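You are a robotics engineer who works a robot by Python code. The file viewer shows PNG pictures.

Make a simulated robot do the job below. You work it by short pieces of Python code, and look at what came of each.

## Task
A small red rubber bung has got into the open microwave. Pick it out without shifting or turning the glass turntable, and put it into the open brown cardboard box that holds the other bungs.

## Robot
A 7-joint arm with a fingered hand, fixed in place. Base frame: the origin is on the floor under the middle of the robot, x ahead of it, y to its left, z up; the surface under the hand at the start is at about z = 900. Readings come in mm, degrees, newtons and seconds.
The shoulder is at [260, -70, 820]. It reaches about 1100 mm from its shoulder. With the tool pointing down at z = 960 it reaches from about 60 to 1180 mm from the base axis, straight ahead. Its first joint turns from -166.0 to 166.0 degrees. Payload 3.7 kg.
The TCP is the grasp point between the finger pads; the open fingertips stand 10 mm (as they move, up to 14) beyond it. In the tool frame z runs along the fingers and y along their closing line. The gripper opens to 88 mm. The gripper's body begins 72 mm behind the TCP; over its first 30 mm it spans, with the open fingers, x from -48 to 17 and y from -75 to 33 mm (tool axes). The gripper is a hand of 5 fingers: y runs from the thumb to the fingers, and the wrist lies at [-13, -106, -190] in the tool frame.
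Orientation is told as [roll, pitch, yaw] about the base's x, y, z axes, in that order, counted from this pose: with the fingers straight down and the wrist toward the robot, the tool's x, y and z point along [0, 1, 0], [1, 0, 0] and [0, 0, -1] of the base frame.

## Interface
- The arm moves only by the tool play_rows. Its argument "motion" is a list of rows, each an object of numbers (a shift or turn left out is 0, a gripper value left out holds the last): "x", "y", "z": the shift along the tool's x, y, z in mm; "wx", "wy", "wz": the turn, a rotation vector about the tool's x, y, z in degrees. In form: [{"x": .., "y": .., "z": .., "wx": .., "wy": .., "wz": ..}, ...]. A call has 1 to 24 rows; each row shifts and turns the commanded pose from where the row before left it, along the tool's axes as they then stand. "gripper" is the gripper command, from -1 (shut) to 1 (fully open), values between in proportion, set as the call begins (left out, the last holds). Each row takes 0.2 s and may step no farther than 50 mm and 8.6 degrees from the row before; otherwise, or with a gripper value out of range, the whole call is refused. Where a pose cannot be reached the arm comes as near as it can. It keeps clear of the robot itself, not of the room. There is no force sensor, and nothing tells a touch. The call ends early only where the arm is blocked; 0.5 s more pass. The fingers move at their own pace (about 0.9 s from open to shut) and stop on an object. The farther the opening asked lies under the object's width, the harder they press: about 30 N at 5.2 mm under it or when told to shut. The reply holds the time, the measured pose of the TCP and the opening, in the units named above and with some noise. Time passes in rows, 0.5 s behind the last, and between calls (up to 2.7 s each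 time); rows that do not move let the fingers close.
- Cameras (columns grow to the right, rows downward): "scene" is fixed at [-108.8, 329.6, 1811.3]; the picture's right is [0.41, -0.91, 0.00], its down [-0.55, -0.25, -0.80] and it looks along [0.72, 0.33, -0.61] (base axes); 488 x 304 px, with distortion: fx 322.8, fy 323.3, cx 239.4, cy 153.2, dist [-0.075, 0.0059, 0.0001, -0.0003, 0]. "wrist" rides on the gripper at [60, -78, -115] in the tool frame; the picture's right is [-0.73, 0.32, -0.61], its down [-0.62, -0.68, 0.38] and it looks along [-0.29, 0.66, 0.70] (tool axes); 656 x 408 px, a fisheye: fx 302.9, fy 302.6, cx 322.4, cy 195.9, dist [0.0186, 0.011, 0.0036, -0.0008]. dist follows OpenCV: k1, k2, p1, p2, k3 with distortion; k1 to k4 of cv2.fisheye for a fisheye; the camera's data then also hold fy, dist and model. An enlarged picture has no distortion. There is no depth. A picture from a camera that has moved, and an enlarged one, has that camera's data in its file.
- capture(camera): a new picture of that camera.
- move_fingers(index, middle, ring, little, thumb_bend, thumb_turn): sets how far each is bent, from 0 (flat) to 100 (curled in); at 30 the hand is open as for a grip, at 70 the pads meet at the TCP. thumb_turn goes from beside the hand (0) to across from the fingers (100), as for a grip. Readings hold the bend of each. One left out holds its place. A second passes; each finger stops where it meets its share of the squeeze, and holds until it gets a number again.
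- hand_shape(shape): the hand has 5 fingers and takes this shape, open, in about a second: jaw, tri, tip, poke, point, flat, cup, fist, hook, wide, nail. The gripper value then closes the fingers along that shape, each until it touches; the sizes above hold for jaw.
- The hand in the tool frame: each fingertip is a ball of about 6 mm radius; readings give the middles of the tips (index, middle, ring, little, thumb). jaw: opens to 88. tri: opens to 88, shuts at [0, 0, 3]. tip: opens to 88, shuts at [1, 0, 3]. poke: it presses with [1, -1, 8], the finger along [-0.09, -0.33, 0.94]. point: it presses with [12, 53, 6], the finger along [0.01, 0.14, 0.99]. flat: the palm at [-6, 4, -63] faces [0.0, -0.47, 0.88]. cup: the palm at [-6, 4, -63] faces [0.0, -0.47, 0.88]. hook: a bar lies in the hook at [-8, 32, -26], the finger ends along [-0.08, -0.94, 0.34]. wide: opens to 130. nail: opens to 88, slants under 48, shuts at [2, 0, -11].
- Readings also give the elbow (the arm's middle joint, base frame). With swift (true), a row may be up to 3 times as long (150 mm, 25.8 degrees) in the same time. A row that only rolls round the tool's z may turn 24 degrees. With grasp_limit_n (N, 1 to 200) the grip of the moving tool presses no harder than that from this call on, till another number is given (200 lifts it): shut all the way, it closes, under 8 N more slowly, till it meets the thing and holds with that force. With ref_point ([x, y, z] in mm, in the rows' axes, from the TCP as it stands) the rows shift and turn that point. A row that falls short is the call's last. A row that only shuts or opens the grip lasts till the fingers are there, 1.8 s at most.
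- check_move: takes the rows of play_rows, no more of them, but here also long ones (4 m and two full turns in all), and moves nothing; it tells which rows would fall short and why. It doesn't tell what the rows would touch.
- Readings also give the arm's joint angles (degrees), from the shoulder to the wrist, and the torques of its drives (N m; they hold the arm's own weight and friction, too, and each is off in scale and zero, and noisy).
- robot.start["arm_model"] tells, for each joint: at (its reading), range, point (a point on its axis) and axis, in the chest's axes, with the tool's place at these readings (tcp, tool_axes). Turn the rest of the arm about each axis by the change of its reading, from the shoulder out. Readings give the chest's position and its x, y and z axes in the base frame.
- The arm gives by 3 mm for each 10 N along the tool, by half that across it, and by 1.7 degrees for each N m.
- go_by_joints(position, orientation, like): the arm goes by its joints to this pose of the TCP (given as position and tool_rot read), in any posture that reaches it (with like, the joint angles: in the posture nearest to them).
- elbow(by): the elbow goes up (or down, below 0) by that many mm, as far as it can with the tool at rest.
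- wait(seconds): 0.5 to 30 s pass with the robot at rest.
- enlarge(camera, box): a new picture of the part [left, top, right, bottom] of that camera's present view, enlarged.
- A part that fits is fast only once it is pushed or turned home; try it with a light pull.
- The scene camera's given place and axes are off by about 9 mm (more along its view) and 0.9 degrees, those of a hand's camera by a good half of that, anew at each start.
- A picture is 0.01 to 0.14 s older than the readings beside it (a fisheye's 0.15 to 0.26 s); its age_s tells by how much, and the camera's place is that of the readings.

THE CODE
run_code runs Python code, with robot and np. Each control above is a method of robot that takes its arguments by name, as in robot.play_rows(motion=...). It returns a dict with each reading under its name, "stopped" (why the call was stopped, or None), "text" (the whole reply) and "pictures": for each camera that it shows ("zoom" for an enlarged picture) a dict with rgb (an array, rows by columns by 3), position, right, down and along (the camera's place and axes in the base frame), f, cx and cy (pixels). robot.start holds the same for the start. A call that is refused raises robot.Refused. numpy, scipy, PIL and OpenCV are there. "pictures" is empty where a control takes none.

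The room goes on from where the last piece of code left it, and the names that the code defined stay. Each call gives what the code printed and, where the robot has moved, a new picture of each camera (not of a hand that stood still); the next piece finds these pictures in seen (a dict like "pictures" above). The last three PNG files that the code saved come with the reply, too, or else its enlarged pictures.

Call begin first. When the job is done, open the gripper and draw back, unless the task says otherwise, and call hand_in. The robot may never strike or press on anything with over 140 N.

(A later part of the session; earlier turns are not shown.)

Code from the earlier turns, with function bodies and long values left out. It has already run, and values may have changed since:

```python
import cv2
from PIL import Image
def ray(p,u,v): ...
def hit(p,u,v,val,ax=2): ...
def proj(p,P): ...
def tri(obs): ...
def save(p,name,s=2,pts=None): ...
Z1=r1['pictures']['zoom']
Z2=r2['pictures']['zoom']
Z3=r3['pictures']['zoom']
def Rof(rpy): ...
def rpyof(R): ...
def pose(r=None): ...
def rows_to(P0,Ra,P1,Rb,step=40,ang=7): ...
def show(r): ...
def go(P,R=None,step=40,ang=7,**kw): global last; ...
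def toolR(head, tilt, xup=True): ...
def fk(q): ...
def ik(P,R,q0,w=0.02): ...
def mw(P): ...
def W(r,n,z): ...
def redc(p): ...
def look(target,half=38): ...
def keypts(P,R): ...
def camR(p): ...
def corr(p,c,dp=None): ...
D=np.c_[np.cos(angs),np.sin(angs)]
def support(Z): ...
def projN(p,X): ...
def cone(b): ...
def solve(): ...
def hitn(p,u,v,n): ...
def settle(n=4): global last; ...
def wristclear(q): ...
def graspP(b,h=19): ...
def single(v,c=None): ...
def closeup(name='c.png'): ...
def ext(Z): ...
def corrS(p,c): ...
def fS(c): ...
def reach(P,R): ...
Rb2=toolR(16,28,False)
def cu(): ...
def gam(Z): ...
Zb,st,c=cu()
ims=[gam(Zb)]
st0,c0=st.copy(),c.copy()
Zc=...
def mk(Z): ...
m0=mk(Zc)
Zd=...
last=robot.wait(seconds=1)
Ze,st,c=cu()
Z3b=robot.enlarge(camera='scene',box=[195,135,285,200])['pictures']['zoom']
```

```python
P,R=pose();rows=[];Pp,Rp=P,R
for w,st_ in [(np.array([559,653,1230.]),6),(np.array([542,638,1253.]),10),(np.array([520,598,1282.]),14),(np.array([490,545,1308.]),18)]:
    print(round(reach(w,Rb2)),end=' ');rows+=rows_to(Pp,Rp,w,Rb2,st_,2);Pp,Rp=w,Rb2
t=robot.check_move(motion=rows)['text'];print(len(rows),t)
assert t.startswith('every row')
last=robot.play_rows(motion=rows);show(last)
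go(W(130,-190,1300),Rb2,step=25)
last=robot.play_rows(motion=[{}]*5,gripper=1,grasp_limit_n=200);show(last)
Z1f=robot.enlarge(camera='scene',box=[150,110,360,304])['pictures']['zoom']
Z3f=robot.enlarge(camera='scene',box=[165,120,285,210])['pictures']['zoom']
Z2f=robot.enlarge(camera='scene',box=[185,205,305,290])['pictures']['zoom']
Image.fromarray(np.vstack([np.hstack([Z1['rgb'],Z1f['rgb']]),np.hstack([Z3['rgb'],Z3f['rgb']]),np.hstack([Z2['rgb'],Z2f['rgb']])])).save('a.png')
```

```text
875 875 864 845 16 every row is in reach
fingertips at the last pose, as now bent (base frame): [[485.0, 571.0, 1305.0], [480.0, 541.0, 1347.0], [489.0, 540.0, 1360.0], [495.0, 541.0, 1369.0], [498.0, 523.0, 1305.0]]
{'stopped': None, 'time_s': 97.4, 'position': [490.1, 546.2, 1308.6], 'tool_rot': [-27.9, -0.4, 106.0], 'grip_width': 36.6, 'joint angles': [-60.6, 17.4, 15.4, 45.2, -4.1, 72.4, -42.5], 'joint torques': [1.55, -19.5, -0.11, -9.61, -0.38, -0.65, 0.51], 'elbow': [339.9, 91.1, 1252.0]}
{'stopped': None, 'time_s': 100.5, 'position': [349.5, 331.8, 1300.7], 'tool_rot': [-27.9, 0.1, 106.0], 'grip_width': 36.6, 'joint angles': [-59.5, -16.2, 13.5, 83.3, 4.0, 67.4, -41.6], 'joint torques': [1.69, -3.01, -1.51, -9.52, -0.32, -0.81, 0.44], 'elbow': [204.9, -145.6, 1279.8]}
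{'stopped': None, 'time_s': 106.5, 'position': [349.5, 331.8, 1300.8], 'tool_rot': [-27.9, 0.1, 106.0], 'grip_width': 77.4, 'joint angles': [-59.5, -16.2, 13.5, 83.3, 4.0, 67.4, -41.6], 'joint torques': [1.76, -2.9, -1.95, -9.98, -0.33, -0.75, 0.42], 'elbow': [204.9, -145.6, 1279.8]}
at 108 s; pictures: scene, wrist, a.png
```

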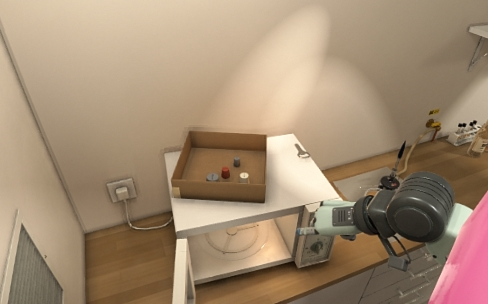

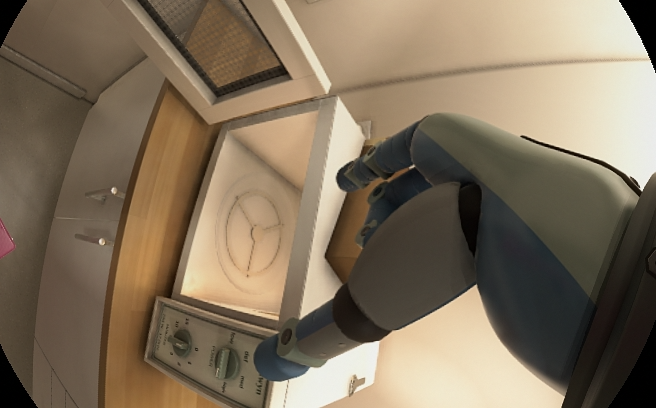

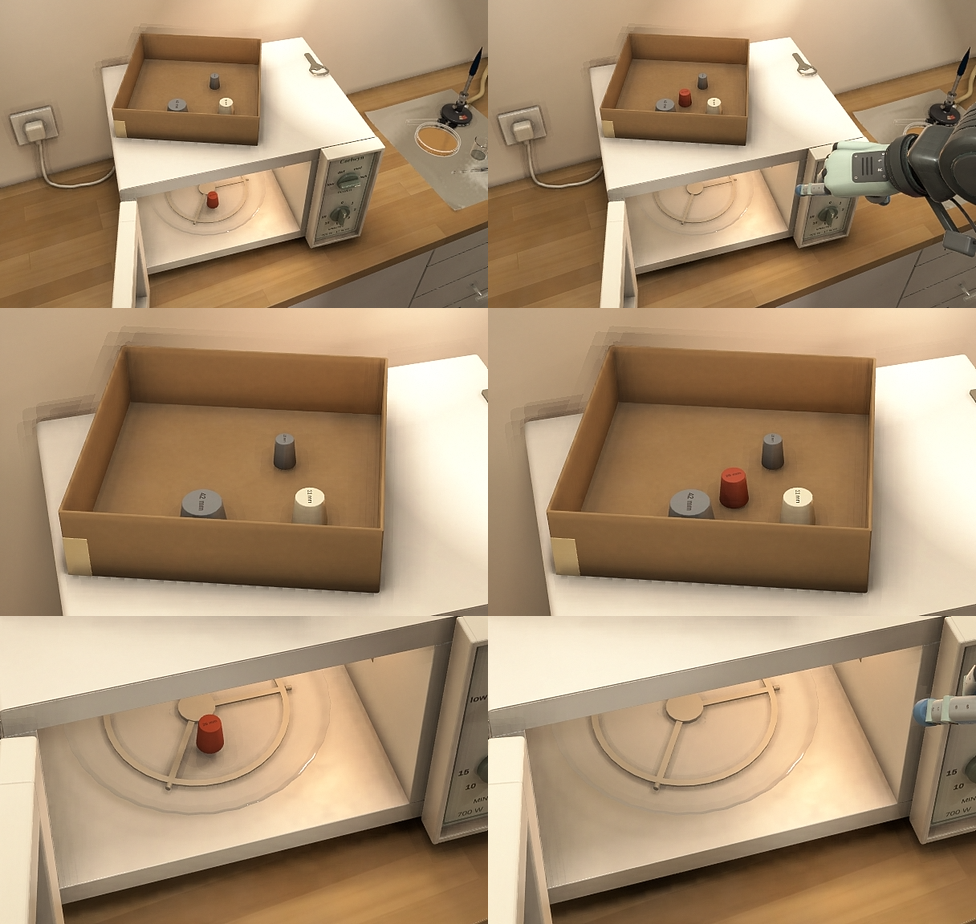

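Request:
hand_in()

```text
Handed in.
```

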